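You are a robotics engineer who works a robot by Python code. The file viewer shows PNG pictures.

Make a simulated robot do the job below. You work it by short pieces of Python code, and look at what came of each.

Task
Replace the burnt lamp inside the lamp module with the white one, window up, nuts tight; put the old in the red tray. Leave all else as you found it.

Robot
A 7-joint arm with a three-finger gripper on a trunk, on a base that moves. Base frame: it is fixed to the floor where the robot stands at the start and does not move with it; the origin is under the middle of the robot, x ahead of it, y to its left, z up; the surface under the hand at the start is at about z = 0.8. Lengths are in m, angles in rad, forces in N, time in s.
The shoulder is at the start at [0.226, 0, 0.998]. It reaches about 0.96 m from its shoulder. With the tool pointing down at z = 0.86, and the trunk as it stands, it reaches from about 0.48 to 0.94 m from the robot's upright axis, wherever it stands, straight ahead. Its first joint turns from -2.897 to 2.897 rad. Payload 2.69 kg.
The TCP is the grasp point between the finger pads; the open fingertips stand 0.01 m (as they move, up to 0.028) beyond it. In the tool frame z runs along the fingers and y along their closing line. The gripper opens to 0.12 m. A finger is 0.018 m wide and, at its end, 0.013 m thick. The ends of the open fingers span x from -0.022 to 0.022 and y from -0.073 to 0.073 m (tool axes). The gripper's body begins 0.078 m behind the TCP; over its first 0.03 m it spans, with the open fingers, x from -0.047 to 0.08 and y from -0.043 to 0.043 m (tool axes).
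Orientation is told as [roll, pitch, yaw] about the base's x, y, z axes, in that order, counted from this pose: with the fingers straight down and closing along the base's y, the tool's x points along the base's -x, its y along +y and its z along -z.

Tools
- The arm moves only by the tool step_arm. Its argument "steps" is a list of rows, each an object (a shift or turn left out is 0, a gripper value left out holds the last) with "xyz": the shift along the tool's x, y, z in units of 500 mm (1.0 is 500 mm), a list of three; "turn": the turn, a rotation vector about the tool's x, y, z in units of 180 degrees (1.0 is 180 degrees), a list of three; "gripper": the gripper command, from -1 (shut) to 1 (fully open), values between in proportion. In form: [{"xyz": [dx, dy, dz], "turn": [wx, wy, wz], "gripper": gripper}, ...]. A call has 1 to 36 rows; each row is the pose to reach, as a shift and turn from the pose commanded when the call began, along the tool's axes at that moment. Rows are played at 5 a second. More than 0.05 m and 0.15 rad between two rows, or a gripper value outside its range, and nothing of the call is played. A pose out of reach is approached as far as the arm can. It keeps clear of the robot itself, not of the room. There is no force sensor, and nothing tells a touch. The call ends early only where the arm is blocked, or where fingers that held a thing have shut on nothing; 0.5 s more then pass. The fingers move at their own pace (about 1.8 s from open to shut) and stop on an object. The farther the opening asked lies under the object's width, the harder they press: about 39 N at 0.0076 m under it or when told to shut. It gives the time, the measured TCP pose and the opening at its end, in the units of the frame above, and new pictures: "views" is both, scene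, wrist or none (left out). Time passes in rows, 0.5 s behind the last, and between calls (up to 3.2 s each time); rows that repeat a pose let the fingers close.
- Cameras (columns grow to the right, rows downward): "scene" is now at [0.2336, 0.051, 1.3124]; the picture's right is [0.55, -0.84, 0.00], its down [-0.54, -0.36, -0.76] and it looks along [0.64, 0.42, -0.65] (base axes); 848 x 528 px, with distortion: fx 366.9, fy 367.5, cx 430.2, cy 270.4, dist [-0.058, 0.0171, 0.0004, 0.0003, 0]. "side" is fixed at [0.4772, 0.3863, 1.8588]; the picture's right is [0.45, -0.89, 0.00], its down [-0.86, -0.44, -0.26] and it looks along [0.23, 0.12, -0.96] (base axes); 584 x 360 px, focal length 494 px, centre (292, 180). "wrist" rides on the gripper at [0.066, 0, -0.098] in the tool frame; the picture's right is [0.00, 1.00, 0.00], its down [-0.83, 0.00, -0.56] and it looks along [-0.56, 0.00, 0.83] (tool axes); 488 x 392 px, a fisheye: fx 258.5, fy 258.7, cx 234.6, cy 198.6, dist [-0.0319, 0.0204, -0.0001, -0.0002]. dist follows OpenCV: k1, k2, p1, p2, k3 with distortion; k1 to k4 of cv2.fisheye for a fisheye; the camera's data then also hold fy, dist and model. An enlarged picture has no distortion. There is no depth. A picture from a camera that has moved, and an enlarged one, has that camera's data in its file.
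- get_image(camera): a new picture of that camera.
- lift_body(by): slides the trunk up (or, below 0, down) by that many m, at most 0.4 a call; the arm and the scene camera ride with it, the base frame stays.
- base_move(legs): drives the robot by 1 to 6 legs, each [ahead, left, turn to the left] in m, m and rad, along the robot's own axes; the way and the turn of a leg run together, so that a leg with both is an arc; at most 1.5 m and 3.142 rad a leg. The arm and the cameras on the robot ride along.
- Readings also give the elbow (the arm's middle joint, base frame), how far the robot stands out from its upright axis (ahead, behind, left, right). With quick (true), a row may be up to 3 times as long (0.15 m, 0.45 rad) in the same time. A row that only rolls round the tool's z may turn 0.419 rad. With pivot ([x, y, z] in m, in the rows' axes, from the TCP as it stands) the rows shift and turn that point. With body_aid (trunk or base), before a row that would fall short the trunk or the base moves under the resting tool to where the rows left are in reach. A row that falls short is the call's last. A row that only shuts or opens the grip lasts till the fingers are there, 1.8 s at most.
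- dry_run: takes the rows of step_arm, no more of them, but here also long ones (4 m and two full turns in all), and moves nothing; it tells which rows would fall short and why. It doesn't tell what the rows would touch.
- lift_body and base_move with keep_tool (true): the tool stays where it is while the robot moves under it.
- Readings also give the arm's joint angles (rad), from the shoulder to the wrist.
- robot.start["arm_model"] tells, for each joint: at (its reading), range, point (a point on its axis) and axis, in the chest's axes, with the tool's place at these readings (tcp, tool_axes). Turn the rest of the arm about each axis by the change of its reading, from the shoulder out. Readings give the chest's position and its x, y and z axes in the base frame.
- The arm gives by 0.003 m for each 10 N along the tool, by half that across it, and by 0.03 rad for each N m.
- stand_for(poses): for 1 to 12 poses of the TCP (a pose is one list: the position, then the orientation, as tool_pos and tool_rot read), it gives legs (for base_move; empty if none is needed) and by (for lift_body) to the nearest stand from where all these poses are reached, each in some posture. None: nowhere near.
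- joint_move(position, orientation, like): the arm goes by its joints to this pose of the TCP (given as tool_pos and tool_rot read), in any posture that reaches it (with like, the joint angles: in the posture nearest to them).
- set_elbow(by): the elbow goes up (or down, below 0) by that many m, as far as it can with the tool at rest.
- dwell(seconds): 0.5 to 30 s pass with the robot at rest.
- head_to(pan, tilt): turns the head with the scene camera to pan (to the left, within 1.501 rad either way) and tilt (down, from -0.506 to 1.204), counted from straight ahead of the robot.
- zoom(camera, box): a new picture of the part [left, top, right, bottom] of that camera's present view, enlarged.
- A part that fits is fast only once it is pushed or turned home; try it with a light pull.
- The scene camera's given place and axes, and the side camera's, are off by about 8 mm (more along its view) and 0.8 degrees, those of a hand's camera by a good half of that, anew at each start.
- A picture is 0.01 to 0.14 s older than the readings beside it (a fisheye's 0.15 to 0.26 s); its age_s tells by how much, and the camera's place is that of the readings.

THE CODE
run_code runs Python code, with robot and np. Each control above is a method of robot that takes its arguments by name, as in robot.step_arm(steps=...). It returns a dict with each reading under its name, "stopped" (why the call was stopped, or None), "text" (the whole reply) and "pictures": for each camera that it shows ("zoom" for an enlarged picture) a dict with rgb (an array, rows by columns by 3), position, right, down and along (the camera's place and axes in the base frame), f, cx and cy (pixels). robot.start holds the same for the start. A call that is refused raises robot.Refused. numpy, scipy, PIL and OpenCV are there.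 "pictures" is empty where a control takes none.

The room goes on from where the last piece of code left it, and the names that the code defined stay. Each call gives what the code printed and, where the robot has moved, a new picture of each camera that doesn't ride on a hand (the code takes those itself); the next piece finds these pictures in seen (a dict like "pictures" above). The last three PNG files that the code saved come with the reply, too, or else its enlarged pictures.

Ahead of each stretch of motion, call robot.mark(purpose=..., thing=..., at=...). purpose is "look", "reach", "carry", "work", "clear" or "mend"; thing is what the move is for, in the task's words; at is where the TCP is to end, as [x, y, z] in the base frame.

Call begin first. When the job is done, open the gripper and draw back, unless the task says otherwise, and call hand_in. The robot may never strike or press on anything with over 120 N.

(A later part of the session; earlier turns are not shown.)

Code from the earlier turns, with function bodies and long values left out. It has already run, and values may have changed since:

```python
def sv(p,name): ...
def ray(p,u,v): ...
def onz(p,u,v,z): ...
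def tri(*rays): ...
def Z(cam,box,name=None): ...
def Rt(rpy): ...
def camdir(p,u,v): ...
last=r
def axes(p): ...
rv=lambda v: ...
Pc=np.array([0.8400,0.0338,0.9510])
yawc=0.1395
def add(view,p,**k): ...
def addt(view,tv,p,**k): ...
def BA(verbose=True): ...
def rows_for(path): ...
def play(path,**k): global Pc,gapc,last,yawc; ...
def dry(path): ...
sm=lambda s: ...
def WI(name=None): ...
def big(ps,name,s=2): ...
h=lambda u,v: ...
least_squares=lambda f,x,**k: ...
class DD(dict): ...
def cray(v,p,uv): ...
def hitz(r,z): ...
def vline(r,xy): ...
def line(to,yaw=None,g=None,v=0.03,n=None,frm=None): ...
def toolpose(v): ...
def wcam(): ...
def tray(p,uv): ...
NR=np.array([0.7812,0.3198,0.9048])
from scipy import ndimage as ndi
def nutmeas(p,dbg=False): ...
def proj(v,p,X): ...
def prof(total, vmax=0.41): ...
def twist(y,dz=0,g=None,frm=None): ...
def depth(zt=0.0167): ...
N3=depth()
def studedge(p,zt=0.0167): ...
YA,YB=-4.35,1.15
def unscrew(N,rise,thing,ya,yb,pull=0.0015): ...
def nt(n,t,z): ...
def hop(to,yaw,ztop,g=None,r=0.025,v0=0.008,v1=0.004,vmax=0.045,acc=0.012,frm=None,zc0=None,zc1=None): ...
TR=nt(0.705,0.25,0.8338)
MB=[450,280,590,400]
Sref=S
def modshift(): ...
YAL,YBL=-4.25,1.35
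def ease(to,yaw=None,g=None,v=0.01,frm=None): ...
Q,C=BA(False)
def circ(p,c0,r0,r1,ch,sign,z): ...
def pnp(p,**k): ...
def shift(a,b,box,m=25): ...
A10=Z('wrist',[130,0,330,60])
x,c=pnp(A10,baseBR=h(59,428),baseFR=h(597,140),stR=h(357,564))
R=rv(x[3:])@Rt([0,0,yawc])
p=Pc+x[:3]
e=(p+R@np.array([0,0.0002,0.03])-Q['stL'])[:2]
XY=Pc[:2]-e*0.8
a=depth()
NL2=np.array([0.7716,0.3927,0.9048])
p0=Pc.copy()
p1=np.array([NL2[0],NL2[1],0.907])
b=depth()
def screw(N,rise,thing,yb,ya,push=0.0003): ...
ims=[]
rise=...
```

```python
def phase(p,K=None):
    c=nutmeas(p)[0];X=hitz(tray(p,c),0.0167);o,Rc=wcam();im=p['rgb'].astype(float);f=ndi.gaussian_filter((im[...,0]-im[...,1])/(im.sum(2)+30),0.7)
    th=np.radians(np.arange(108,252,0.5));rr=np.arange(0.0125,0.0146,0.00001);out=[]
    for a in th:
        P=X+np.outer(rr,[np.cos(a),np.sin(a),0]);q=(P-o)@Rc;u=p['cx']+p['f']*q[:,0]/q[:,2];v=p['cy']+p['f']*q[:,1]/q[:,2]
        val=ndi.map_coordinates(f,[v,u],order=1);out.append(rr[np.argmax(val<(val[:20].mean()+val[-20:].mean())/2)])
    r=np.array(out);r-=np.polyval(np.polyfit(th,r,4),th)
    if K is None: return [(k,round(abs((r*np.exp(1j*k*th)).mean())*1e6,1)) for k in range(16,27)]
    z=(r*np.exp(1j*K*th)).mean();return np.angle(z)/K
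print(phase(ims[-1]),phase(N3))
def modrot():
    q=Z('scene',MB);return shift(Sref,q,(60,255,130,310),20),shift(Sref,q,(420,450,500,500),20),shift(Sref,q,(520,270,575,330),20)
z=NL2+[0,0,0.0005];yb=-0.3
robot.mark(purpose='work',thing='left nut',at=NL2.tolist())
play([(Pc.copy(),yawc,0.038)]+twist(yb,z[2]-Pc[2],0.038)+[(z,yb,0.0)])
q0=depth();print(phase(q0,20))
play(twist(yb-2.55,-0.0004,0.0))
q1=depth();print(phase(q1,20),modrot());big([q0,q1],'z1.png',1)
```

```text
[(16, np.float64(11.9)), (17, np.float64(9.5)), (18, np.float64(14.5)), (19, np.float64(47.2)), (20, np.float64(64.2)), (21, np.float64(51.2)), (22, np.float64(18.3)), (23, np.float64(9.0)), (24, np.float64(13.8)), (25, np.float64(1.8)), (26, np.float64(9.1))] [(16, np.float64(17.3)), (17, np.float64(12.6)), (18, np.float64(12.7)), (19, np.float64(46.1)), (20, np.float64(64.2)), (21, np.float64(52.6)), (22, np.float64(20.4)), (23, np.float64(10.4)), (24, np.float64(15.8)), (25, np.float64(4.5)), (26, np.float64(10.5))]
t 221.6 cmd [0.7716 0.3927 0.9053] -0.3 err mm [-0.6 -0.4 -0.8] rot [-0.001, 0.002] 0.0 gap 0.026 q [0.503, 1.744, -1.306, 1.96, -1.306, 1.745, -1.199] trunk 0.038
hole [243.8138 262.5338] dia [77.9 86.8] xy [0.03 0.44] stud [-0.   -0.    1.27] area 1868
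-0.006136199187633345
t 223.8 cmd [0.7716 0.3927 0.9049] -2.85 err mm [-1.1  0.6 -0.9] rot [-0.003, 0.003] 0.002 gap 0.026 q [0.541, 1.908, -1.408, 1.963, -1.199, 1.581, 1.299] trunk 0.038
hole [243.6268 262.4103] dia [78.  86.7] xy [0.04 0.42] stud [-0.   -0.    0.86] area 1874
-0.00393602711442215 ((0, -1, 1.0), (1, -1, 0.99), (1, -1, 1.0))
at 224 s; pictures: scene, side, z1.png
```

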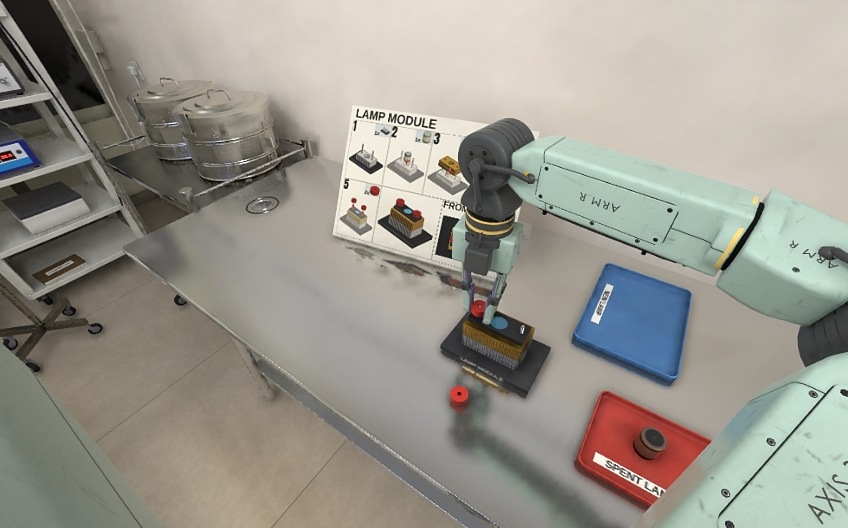

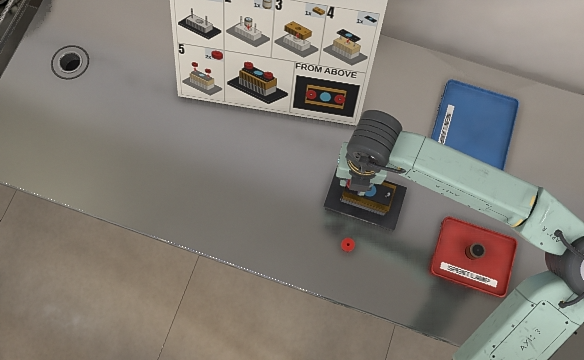

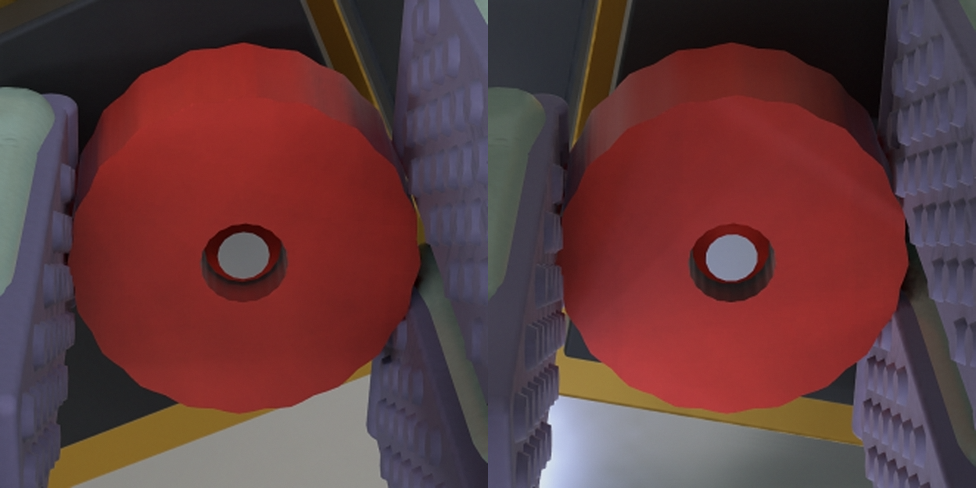

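```python
def snug(q,nmax=4,step=0.2):
    ph=phase(q,20);ims=[]
    for i in range(nmax):
        y=yawc;play([(Pc.copy(),y-step*s,0.0) for s in (0.6,0.95,1.0)])
        q=depth();p2=phase(q,20);d=(ph-p2+0.05)%(np.pi/10)-0.05;m=modrot();print('phase',round(p2,3),'slip',round(d,3),m);ph=p2;ims.append(q)
        if abs(d)>0.03 or max(abs(a[0])+abs(a[1]) for a in m)>5: break
    return ims
ims=snug(q1);big([q1]+ims[-2:],'z1.png',1);S=Z('scene',MB,'z2.png')
```

```text
t 224.5 cmd [0.7716 0.3927 0.9049] -3.05 err mm [-1.   0.6 -0.9] rot [-0.006, 0.002] 0.003 gap 0.026 q [0.546, 1.936, -1.426, 1.962, -1.18, 1.555, 1.487] trunk 0.038
hole [243.549  262.3902] dia [78.  86.7] xy [0.04 0.42] stud [-0.   -0.    0.84] area 1864
phase -0.003 slip -0.001 ((0, -1, 1.0), (0, -1, 0.99), (1, -1, 1.0))
t 225.2 cmd [0.7716 0.3927 0.9049] -3.25 err mm [-0.9  0.6 -0.9] rot [-0.003, -0.001] 0.009 gap 0.026 q [0.539, 1.902, -1.407, 1.962, -1.204, 1.587, 1.695] trunk 0.038
hole [243.5545 262.4295] dia [78.  86.7] xy [0.03 0.42] stud [-0.   -0.    0.84] area 1871
phase -0.004 slip 0.001 ((0, 0, 0.99), (0, 0, 1.0), (1, 0, 0.99))
t 226.0 cmd [0.7716 0.3927 0.9049] -3.45 err mm [-0.8  0.6 -0.9] rot [-0.005, 0.001] 0.01 gap 0.026 q [0.545, 1.929, -1.424, 1.962, -1.185, 1.56, 1.88] trunk 0.038
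hole [243.5002 262.451 ] dia [78.  86.7] xy [0.03 0.41] stud [-0.   -0.    0.82] area 1867
phase -0.005 slip 0.0 ((0, -1, 0.99), (0, 0, 1.0), (0, 0, 0.99))
t 226.9 cmd [0.7716 0.3927 0.9049] -3.65 err mm [-0.6  0.5 -0.9] rot [-0.003, -0.004] 0.01 gap 0.026 q [0.539, 1.888, -1.398, 1.962, -1.211, 1.597, 2.094] trunk 0.038
hole [243.5981 263.6747] dia [77.8 86.7] xy [-0.07  0.42] stud [-0.   -0.    0.83] area 1865
phase -0.035 slip 0.031 ((0, -1, 1.0), (0, 0, 1.0), (0, 0, 0.99))
at 227 s; pictures: scene, side, z1.png, z2.png
```

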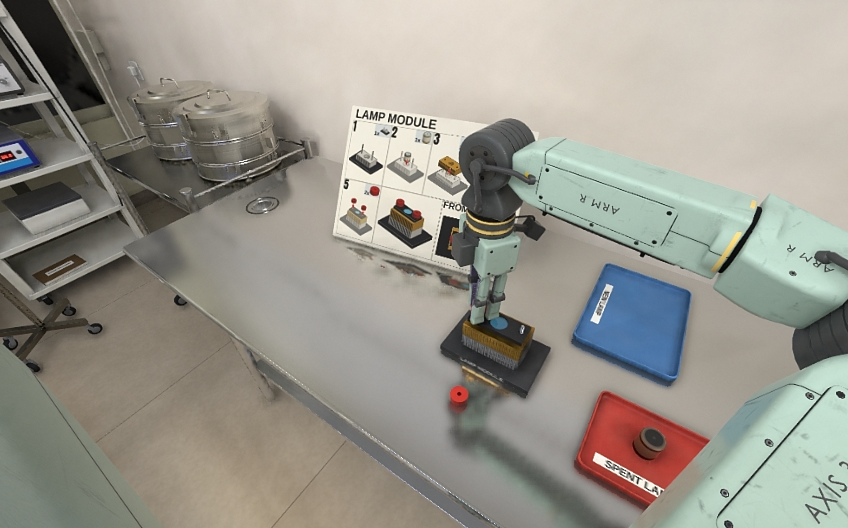

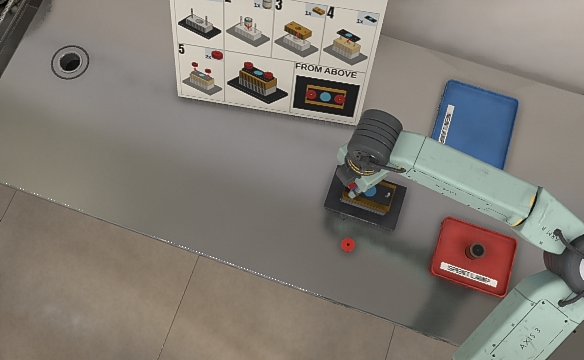

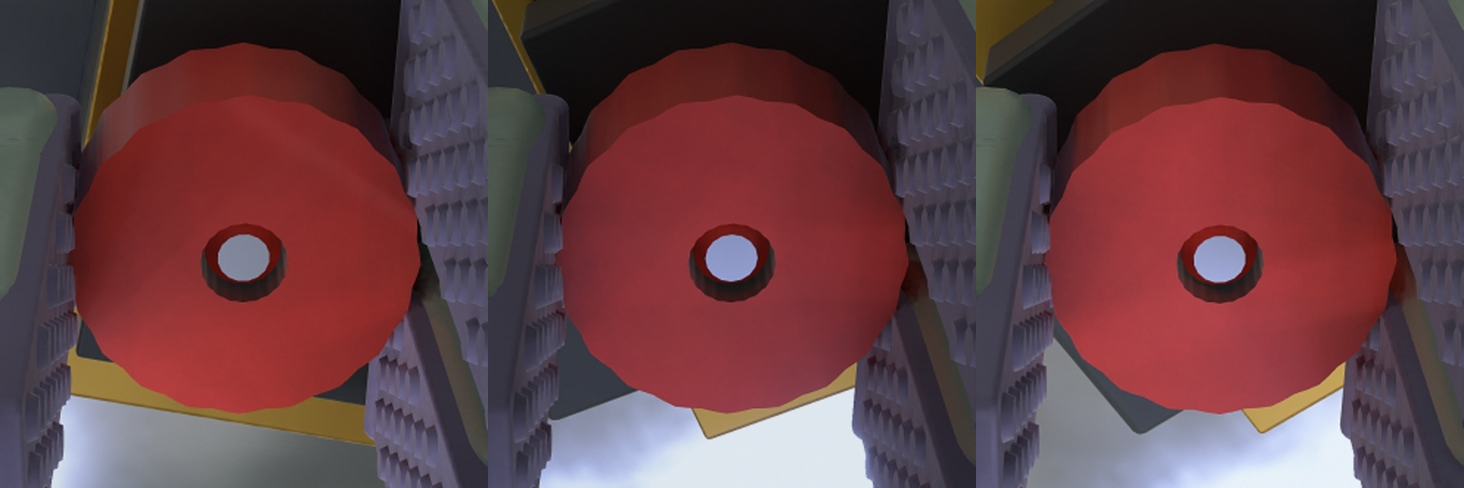

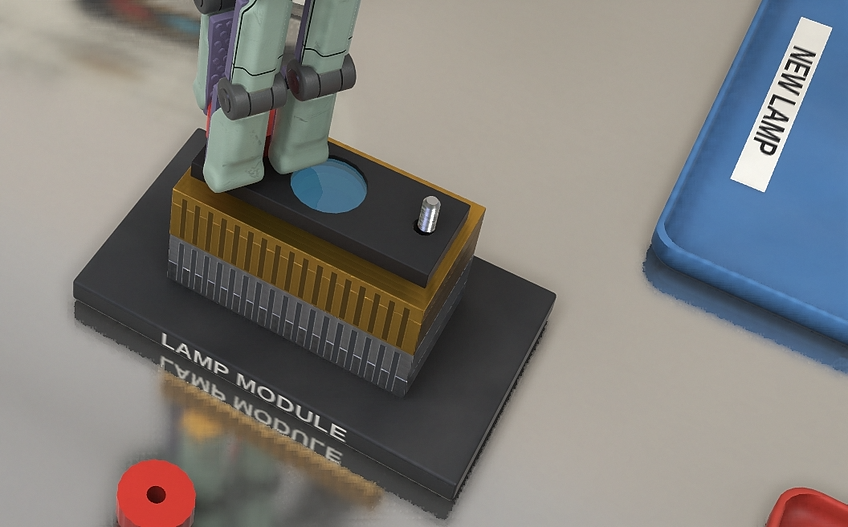

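```python
ims2=snug(ims[-1],nmax=1);big([ims[-1]]+ims2,'z1.png',1)
```

```text
t 227.7 cmd [0.7716 0.3927 0.9049] -3.85 err mm [-0.6  0.2 -1. ] rot [-0.003, 0.0] 0.012 gap 0.026 q [0.543, 1.92, -1.417, 1.963, -1.194, 1.571, 2.285] trunk 0.038
hole [241.8487 266.0027] dia [77.9 86.5] xy [-0.27  0.3 ] stud [0.   0.01 0.8 ] area 1867
phase 0.135 slip 0.144 ((0, -1, 1.0), (0, 0, 0.99), (0, 0, 0.99))
at 228 s; pictures: scene, side, z1.png
```

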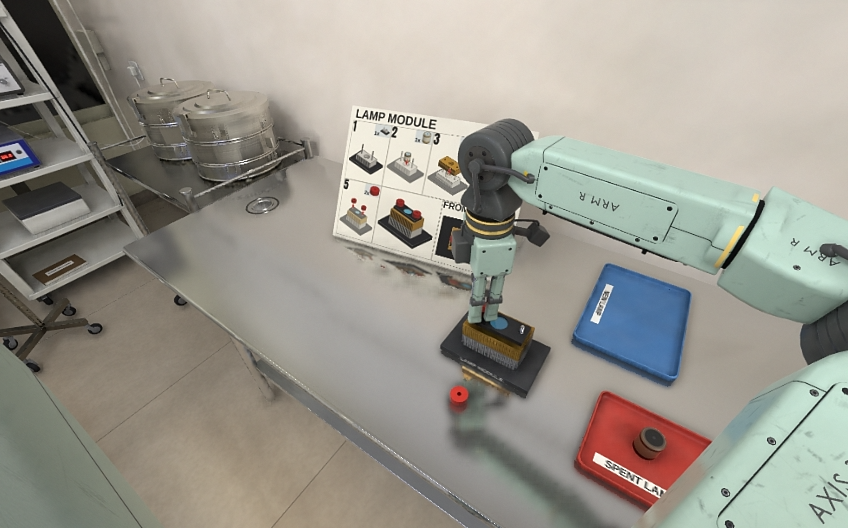

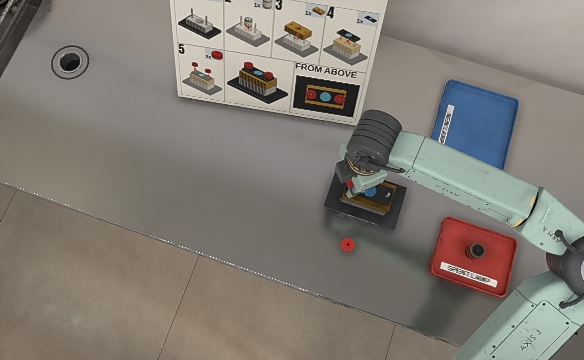

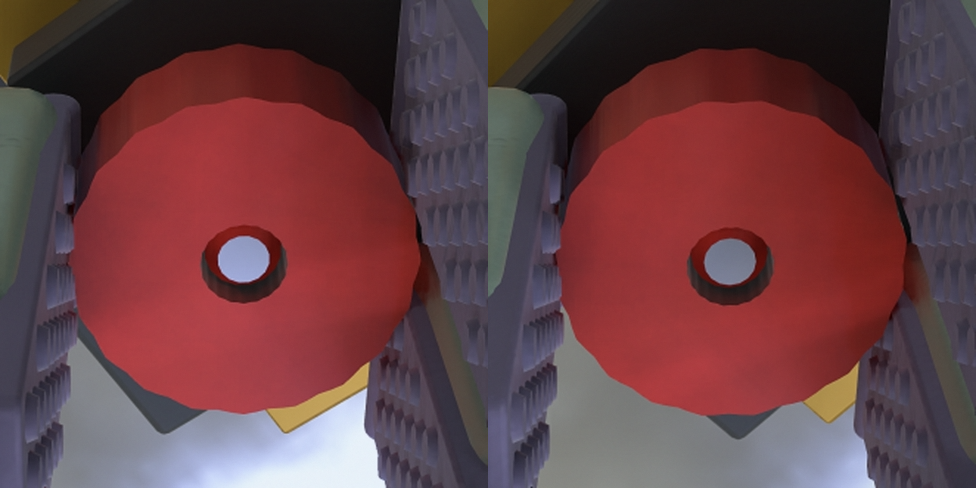

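```python
robot.mark(purpose='clear',thing='left nut',at=Pc.tolist())
play([(Pc.copy(),yawc,0.044)])
TR[2]=0.8316
robot.mark(purpose='reach',thing='right nut',at=TR.tolist())
p=hop(TR,-1.5,0.948,r=0.022);dry(p)
play(p)
a=depth();c=nutmeas(a)[0];assert np.hypot(*(c-[242,262]))<28
play([(Pc.copy(),yawc,0.0)])
b=depth()
HN_=np.array([NR[0]+0.0002,NR[1]+0.0003,0.9225])
robot.mark(purpose='carry',thing='right nut',at=[NR[0],NR[1],0.908])
play(hop(HN_+[0,0,0.0005],YB,0.952,r=0.022)+[(HN_,YB,None)])
c=depth();big([a,b,c],'z3.png',1)
A11=Z('wrist',[140,40,320,170]);B11=Z('wrist',[200,130,350,280]);big([A11,B11],'z1.png');S=Z('scene',[475,280,575,370],'z2.png')
```

```text
t 228.4 cmd [0.7716 0.3927 0.9049] -3.85 err mm [ 0.5 -0.7 -0.3] rot [-0.004, 0.0] 0.001 gap 0.0441 q [0.546, 1.92, -1.417, 1.965, -1.194, 1.571, 2.293] trunk 0.038
every row is in reach
t 233.9 cmd [0.6632 0.3459 0.8316] -1.5 err mm [0.7 0.2 0.1] rot [-0.002, -0.002] 0.001 gap 0.0441 q [0.63, 1.723, -1.403, 2.386, -1.346, 1.576, 0.264] trunk 0.038
hole [246.9685 253.8573] dia [77.7 86.7] xy [0.77 0.65] stud [0.01 0.11 0.09] area 4465
t 234.8 cmd [0.6632 0.3459 0.8316] -1.5 err mm [ 0.7  0.1 -0.1] rot [-0.002, -0.002] 0.001 gap 0.0258 q [0.63, 1.721, -1.405, 2.386, -1.347, 1.574, 0.264] trunk 0.038
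hole [244.6323 258.4676] dia [77.7 86.8] xy [0.37 0.49] stud [0.02 0.19 0.25] area 4301
t 240.5 cmd [0.7814 0.3201 0.9225] 1.15 err mm [-1.1  2.1  0.3] rot [-0.002, 0.002] -0.001 gap 0.0258 q [0.712, 1.775, -1.255, 2.04, -1.243, 1.754, -2.759] trunk 0.038
hole [245.1001 258.2119] dia [77.9 86.8] xy [0.4  0.52] stud [0.03 0.2  0.06] area 3201
at 241 s; pictures: scene, side, z3.png, z1.png, z2.png
```

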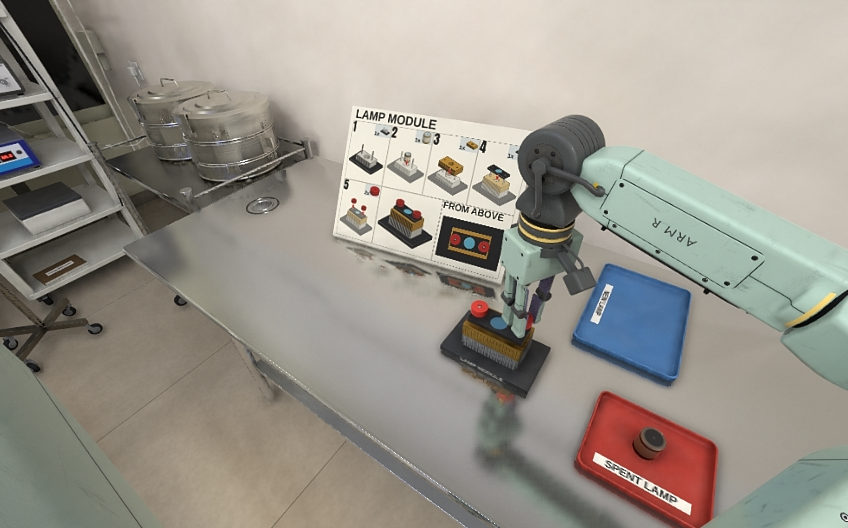

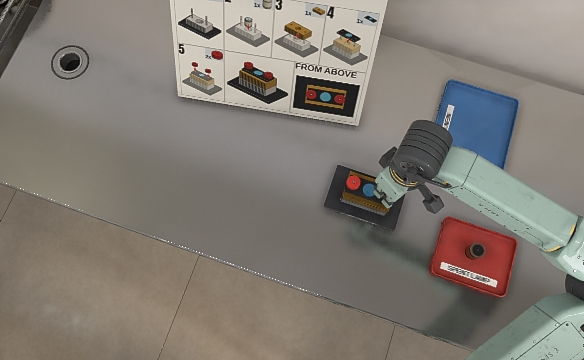

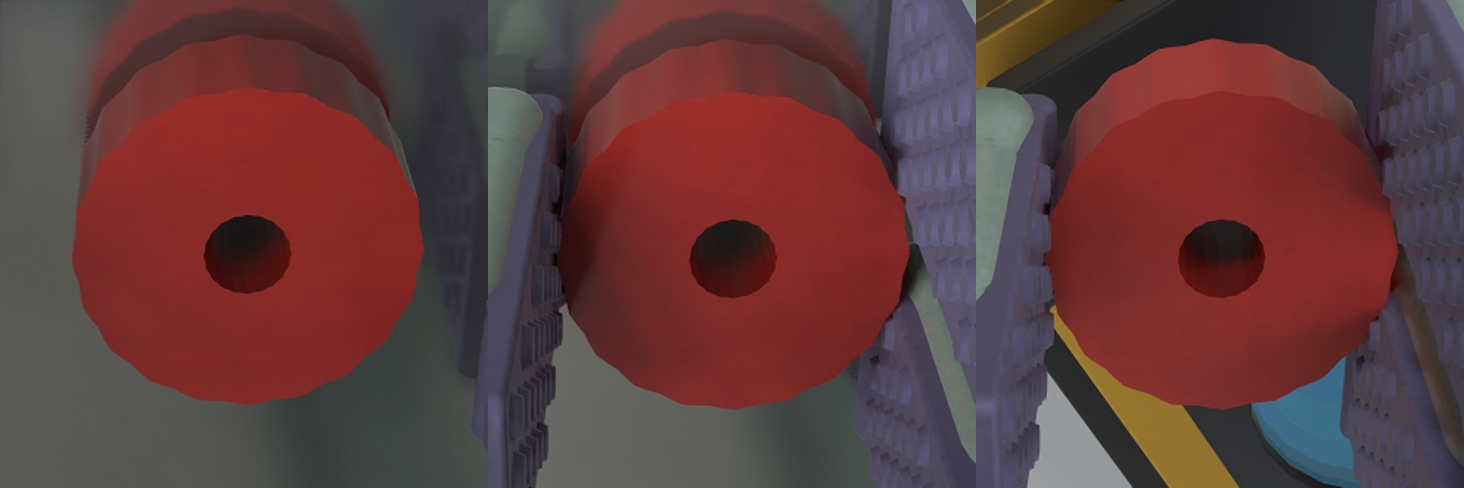

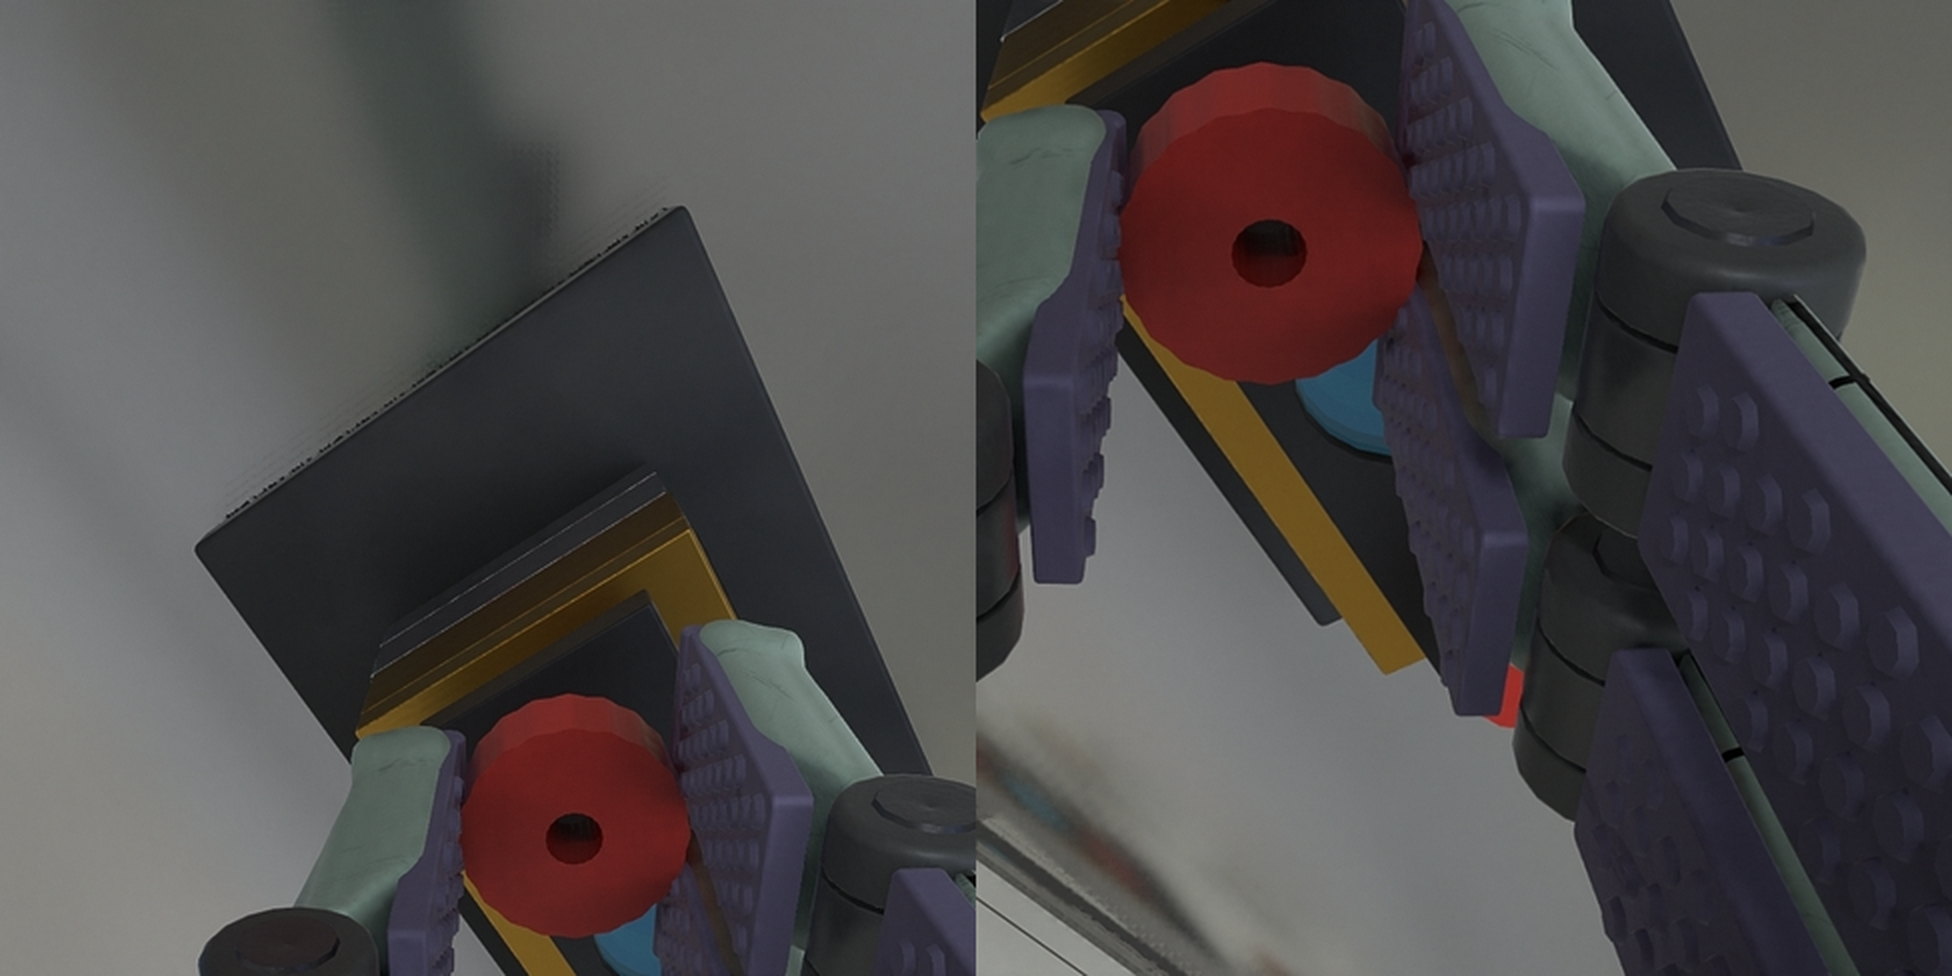

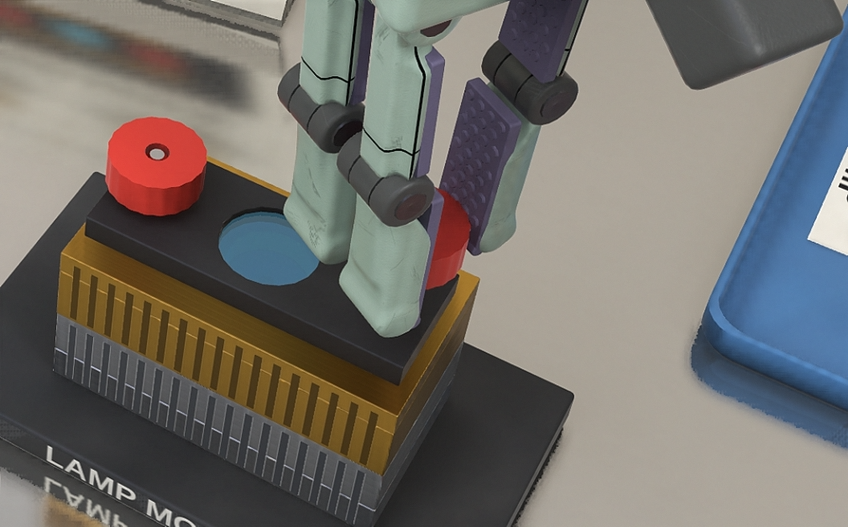

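```python
def conv(pa,uv,pb):
    d=camdir(pa,*uv);return (pb['cx']+pb['f']*d[0],pb['cy']+pb['f']*d[1])
x,c=pnp(A11,baseBR=h(193,549),baseFR=h(685,206),midFR=h(667,489),baseBL=conv(B11,h(1323,628),A11));print(x,c)
R=rv(x[3:])@Rt([0,0,yawc]);p=Pc+x[:3]
e=(p+R@np.array([0.0004,0.0005,0.03])-Q['stR'])[:2];print(e*1000)
```

```text
[ 0.0003  0.0004 -0.     -0.0028  0.0006  0.0024] 3.9910627738207243
[-0.0264  0.5841]
at 241 s; pictures: none, as the robot has not moved
```

```python
XY=Pc[:2]-e*0.8
play([(np.array([*XY,z]),yawc,None) for z in (0.9215,0.9185,0.9145,0.9105,0.908,0.9073)])
a=depth();da=studedge(a);print(da);ims=[a]
if 4.5<da<6.3 and last['tool_pos'][2]-Pc[2]<0.004:
    NR2=np.array([0.7812,0.3197,0.9048])
    robot.mark(purpose='work',thing='right nut',at=[NR2[0],NR2[1],0.907])
    p0=Pc.copy();p1=np.array([NR2[0],NR2[1],0.907])
    play([(p0+(p1-p0)*s,yawc+(YA-yawc)*s,None) for s in prof(YA-yawc)])
    b=depth();db=studedge(b);print(db);ims.append(b)
    if 3.6<db<4.4:
        rise=(db-0.85)/1000
        for i in range(3):
            rise,q=screw(NR2,rise,'right nut',YB,YA);ims.append(q)
            if abs(studedge(q)-0.82-rise*1000)>0.25: break
big([ims[0]]+ims[1:][-2:],'z1.png',1);print(modrot());S=Z('scene',MB,'z2.png')
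```

```text
t 242.0 cmd [0.7814 0.3196 0.9073] 1.15 err mm [-0.5  0.5  1.7] rot [-0.002, 0.0] -0.001 gap 0.0258 q [0.717, 1.756, -1.278, 2.058, -1.267, 1.737, -2.756] trunk 0.038
hole [244.0052 258.4062] dia [77.3 86.7] xy [0.38 0.44] stud [0.   0.02 4.2 ] area 1225
4.805949641688706
t 245.6 cmd [0.7812 0.3197 0.907 ] -4.35 err mm [ 0.4 -0.4  1.5] rot [0.001, 0.001] 0.004 gap 0.0258 q [0.756, 1.909, -1.367, 2.058, -1.176, 1.587, 2.683] trunk 0.038
hole [244.4346 258.465 ] dia [77.2 86.3] xy [0.37 0.47] stud [-0.   -0.02  3.61] area 1564
3.9293697709655016
t 254.0 cmd [0.7812 0.3197 0.9067] -4.35 err mm [0.1 0.  0.8] rot [0.004, 0.002] 0.001 gap 0.0257 q [0.763, 1.936, -1.382, 2.058, -1.161, 1.562, 2.676] trunk 0.038
hole [240.9844 263.9159] dia [78.5 86.1] xy [-0.09  0.22] stud [0.   0.   3.03] area 1798
edge depth 2.95 expected 3.02
t 262.6 cmd [0.7812 0.3197 0.9058] -4.35 err mm [-0.7  0.2 -0.4] rot [-0.001, 0.001] -0.0 gap 0.0259 q [0.766, 1.953, -1.395, 2.061, -1.152, 1.539, 2.672] trunk 0.038
hole [244.8448 267.2208] dia [78.2 86.7] xy [-0.38  0.53] stud [-0.   -0.01  2.24] area 1855
edge depth 2.13 expected 2.15
t 271.1 cmd [0.7812 0.3197 0.905 ] -4.35 err mm [-1.1  0.3  0.2] rot [-0.001, 0.001] 0.002 gap 0.0256 q [0.763, 1.934, -1.386, 2.063, -1.166, 1.555, 2.677] trunk 0.038
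hole [240.8654 261.318 ] dia [78.2 86.4] xy [0.13 0.21] stud [-0.   -0.    1.34] area 1873
edge depth 1.31 expected 1.27
((0, 0, 1.0), (0, 0, 1.0), (0, 0, 1.0))
at 271 s; pictures: scene, side, z1.png, z2.png
```

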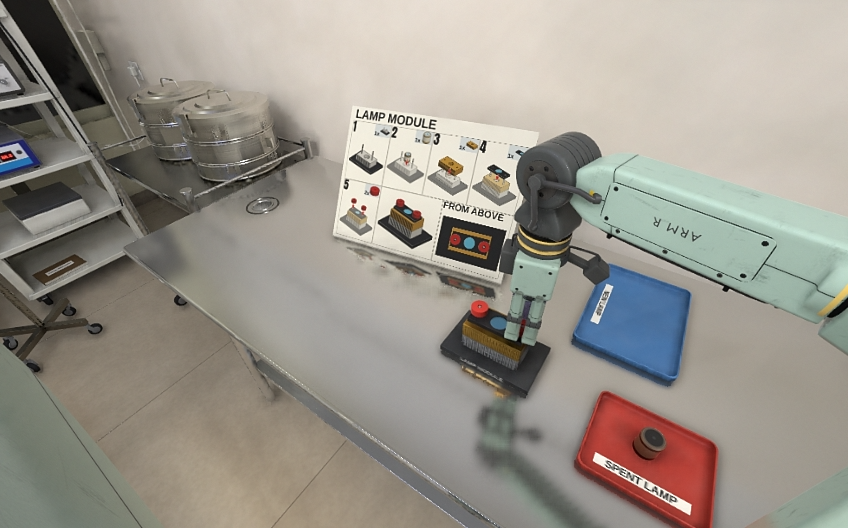

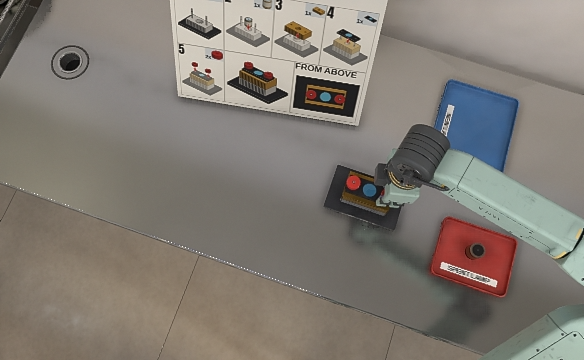

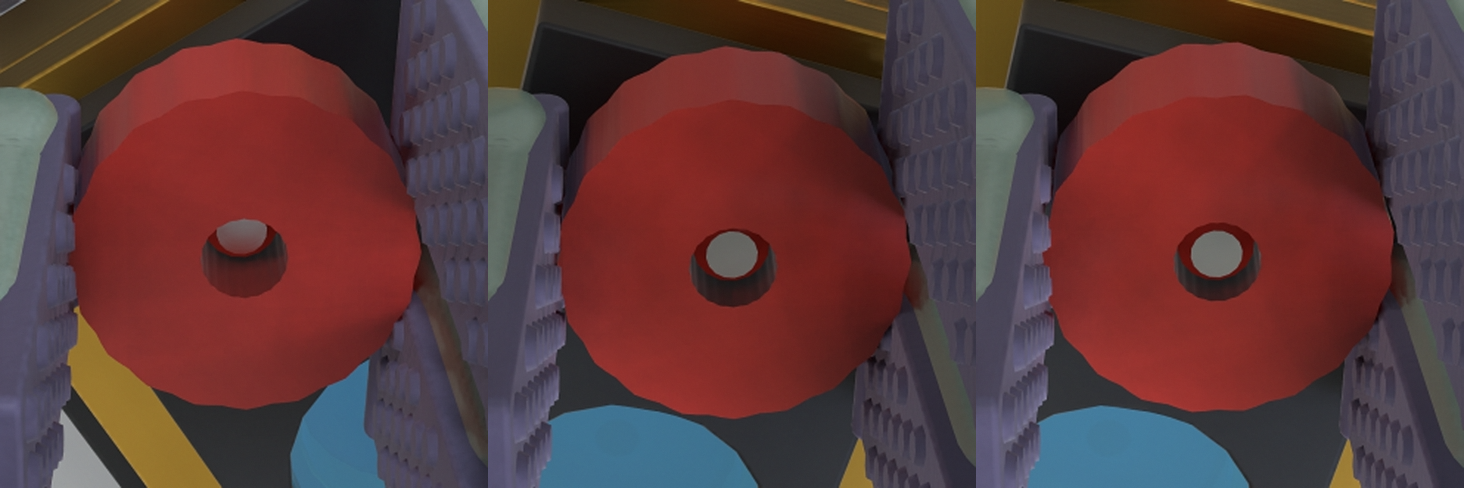

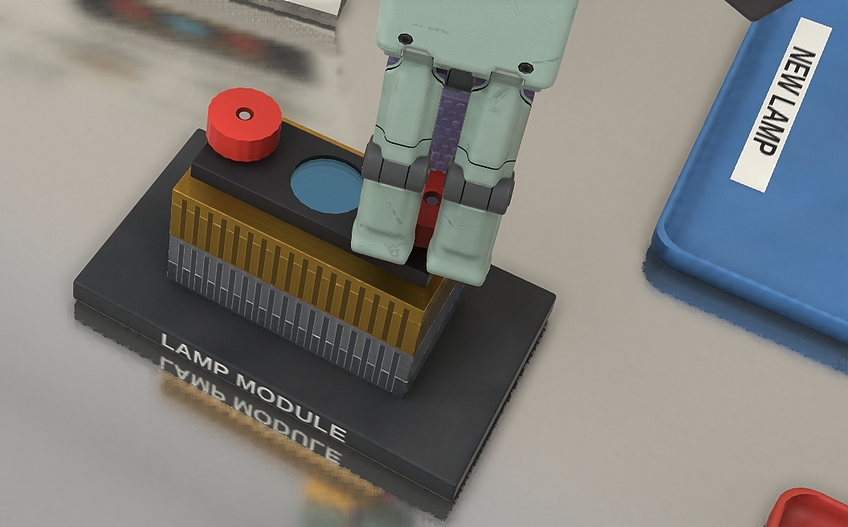

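```python
z=NR2+[0,0,0.0005];yb=0.2
robot.mark(purpose='work',thing='right nut',at=NR2.tolist())
play([(Pc.copy(),yawc,0.038)]+twist(yb,z[2]-Pc[2],0.038)+[(z,yb,0.0)])
q0=depth();print(phase(q0,20))
play(twist(yb-3.65,-0.0005,0.0))
q1=depth();print(phase(q1,20),modrot())
ims=snug(q1,nmax=3,step=0.22);big([q0,q1,ims[-1]],'z1.png',1)
```

```text
t 275.6 cmd [0.7812 0.3197 0.9053] 0.2 err mm [-0.6 -0.2 -0.1] rot [0.003, -0.002] -0.001 gap 0.0258 q [0.728, 1.778, -1.297, 2.061, -1.255, 1.707, -1.817] trunk 0.038
hole [242.9595 262.7046] dia [77.9 86.6] xy [0.01 0.37] stud [-0.   -0.01  1.35] area 1860
-0.04081254202539168
t 278.2 cmd [0.7812 0.3197 0.9048] -3.45 err mm [-0.2 -0.2  0.5] rot [-0.001, 0.004] 0.008 gap 0.0258 q [0.759, 1.911, -1.372, 2.065, -1.182, 1.576, 1.782] trunk 0.038
hole [242.5877 262.2127] dia [78.  86.7] xy [0.05 0.34] stud [-0.   -0.01  0.81] area 1865
-0.04606170941556247 ((0, 0, 0.99), (0, 0, 1.0), (1, 0, 1.0))
t 279.1 cmd [0.7812 0.3197 0.9048] -3.67 err mm [-0.2 -0.2  0.4] rot [-0.004, 0.004] 0.01 gap 0.0258 q [0.752, 1.881, -1.358, 2.066, -1.203, 1.602, 2.011] trunk 0.038
hole [243.8254 262.5259] dia [78.1 86.6] xy [0.03 0.44] stud [-0.   -0.    0.79] area 1871
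phase -0.116 slip 0.07 ((0, 0, 1.0), (-1, 1, 0.99), (0, 1, 0.99))
at 279 s; pictures: scene, side, z1.png
```

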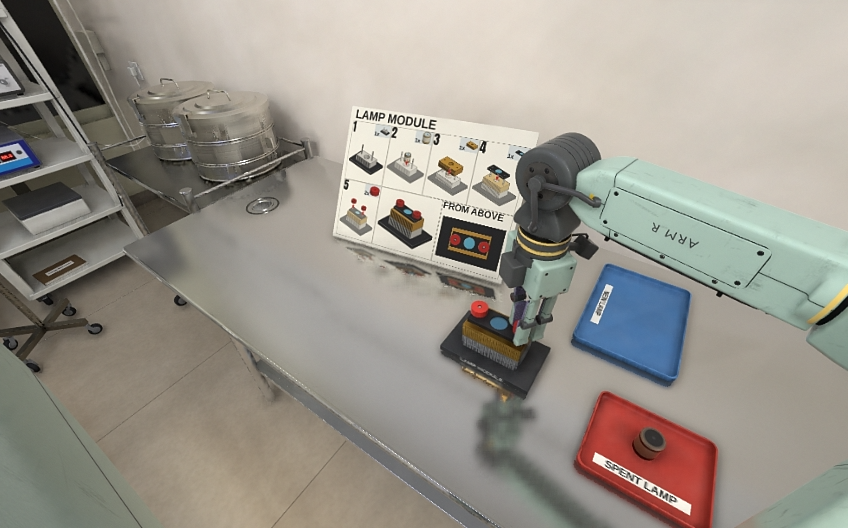

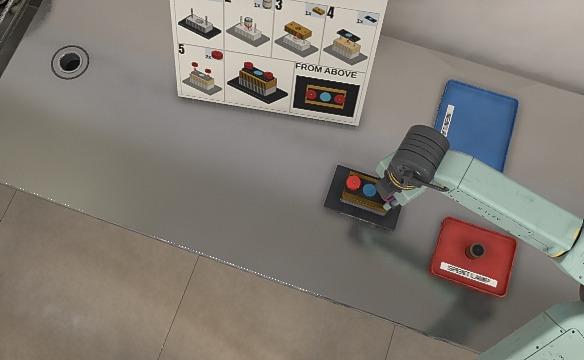

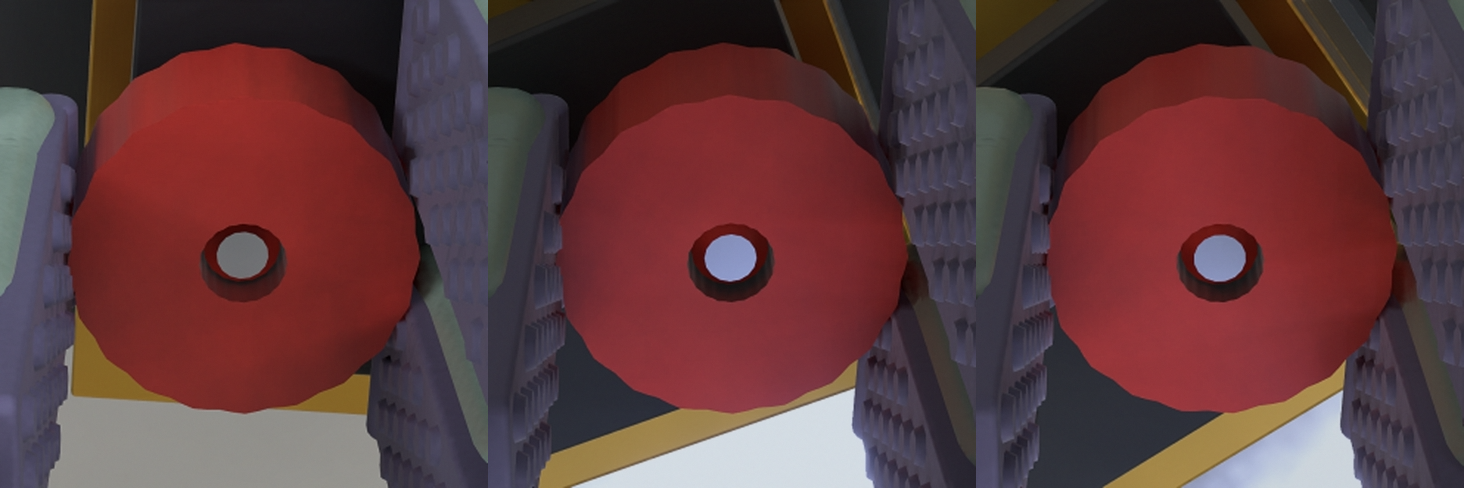

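```python
ims2=snug(ims[-1],nmax=1)
E=np.array([0.76,0.19,1.0])
robot.mark(purpose='clear',thing='lamp module',at=E.tolist())
play([(Pc.copy(),yawc,0.046)])
p0=Pc.copy();T=sm(np.linspace(0,1,10)[1:]);A=p0+[0,0,0.07];B_=p0+[0,0,0.095]
p=[((1-t)**3*p0+3*t*(1-t)**2*A+3*t*t*(1-t)*B_+t**3*E,yawc,None) for t in T]
p=[(x,y,0.12 if x[2]>0.935 else None) for x,y,_ in p];dry(p)
play(p)
Z('scene',MB,'z1.png');Z('side',[310,150,420,240],'z2.png');Z('scene',[560,380,730,528],'z3.png');print(modrot(),last['text'])
```

```text
t 279.8 cmd [0.7812 0.3197 0.9048] -3.87 err mm [-0.1 -0.5  0.2] rot [0.0, 0.003] 0.012 gap 0.0258 q [0.759, 1.911, -1.374, 2.066, -1.185, 1.573, 2.196] trunk 0.038
hole [243.8929 263.8512] dia [78.1 86.7] xy [-0.09  0.45] stud [-0.   -0.01  0.81] area 1873
phase 0.076 slip 0.122 ((0, 0, 1.0), (0, 0, 0.99), (0, 1, 1.0))
t 280.5 cmd [0.7812 0.3197 0.9048] -3.87 err mm [-0.4  0.6 -0.9] rot [0.005, 0.005] 0.002 gap 0.0463 q [0.757, 1.913, -1.379, 2.063, -1.18, 1.576, 2.204] trunk 0.038
every row is in reach
t 282.7 cmd [0.76 0.19 1.  ] -3.87 err mm [-1.1 -2.3  0.1] rot [0.001, 0.004] 0.007 gap 0.12 q [1.134, 1.895, -1.047, 2.108, -1.011, 1.817, 1.997] trunk 0.038
((0, -2, 0.99), (0, -1, 0.99), (1, -1, 1.0)) time_s: 282.7
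tool_pos: [0.7589, 0.1877, 1.0001]
tool_rot: [0.001, 0.004, 2.42]
finger_gap: 0.12
joint angles: [1.134, 1.895, -1.047, 2.108, -1.011, 1.817, 1.997]
elbow: [0.6301, -0.1342, 1.1294]
joints allow a turn about the tool's z of: [0.873, -5.061]
trunk travel left (down, up): [-0.575, 0.038]
robot x, y, heading: [0.199, 0.0991, 0.145]
stands out: [0.634, 0.306, 0.306, 0.357]
chest position: [0.3228, 0.1178, 0.9977]
chest axes: [[0.9902, 0.1395, 0.0001], [-0.1395, 0.9902, 0.0001], [-0.0001, -0.0001, 1.0]]
head pan, tilt: [0.581, 0.702]
at 283 s; pictures: scene, side, z1.png, z2.png, z3.png
```

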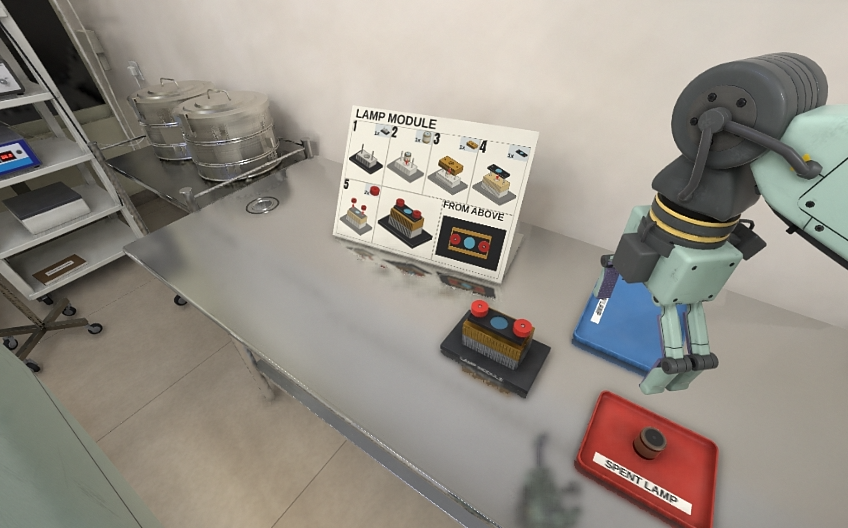

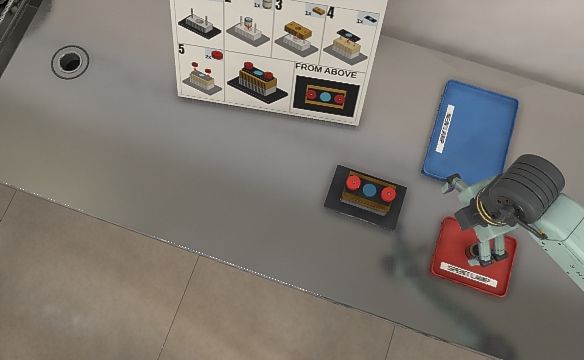

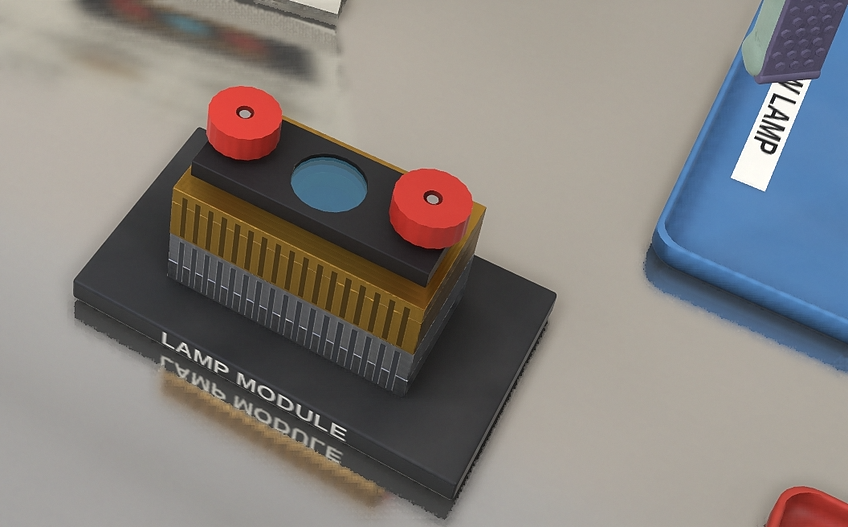

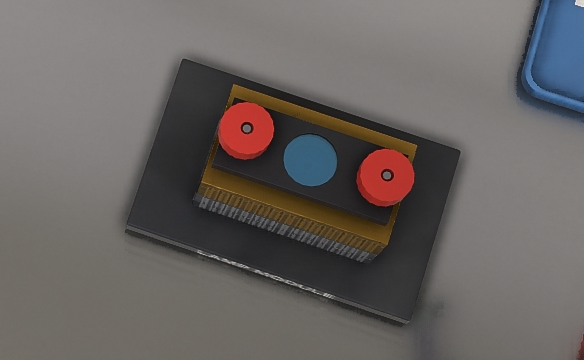

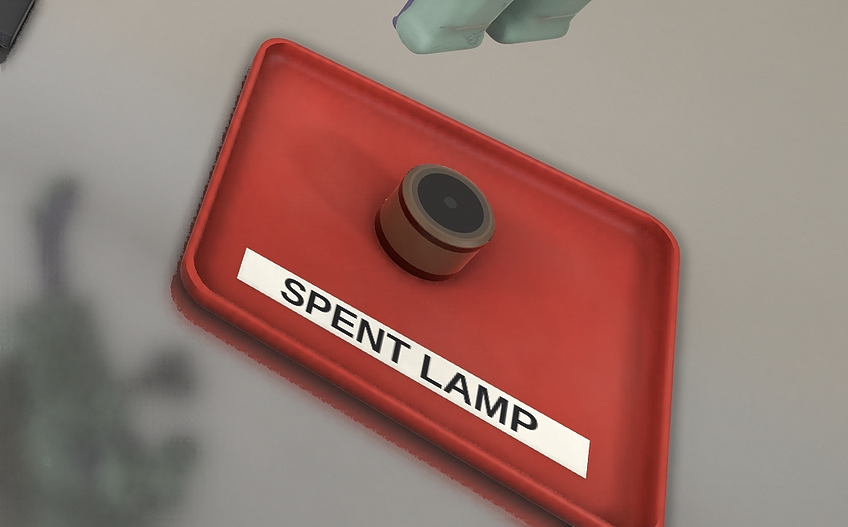

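Request:
hand_in()

```text
Handed in.
```

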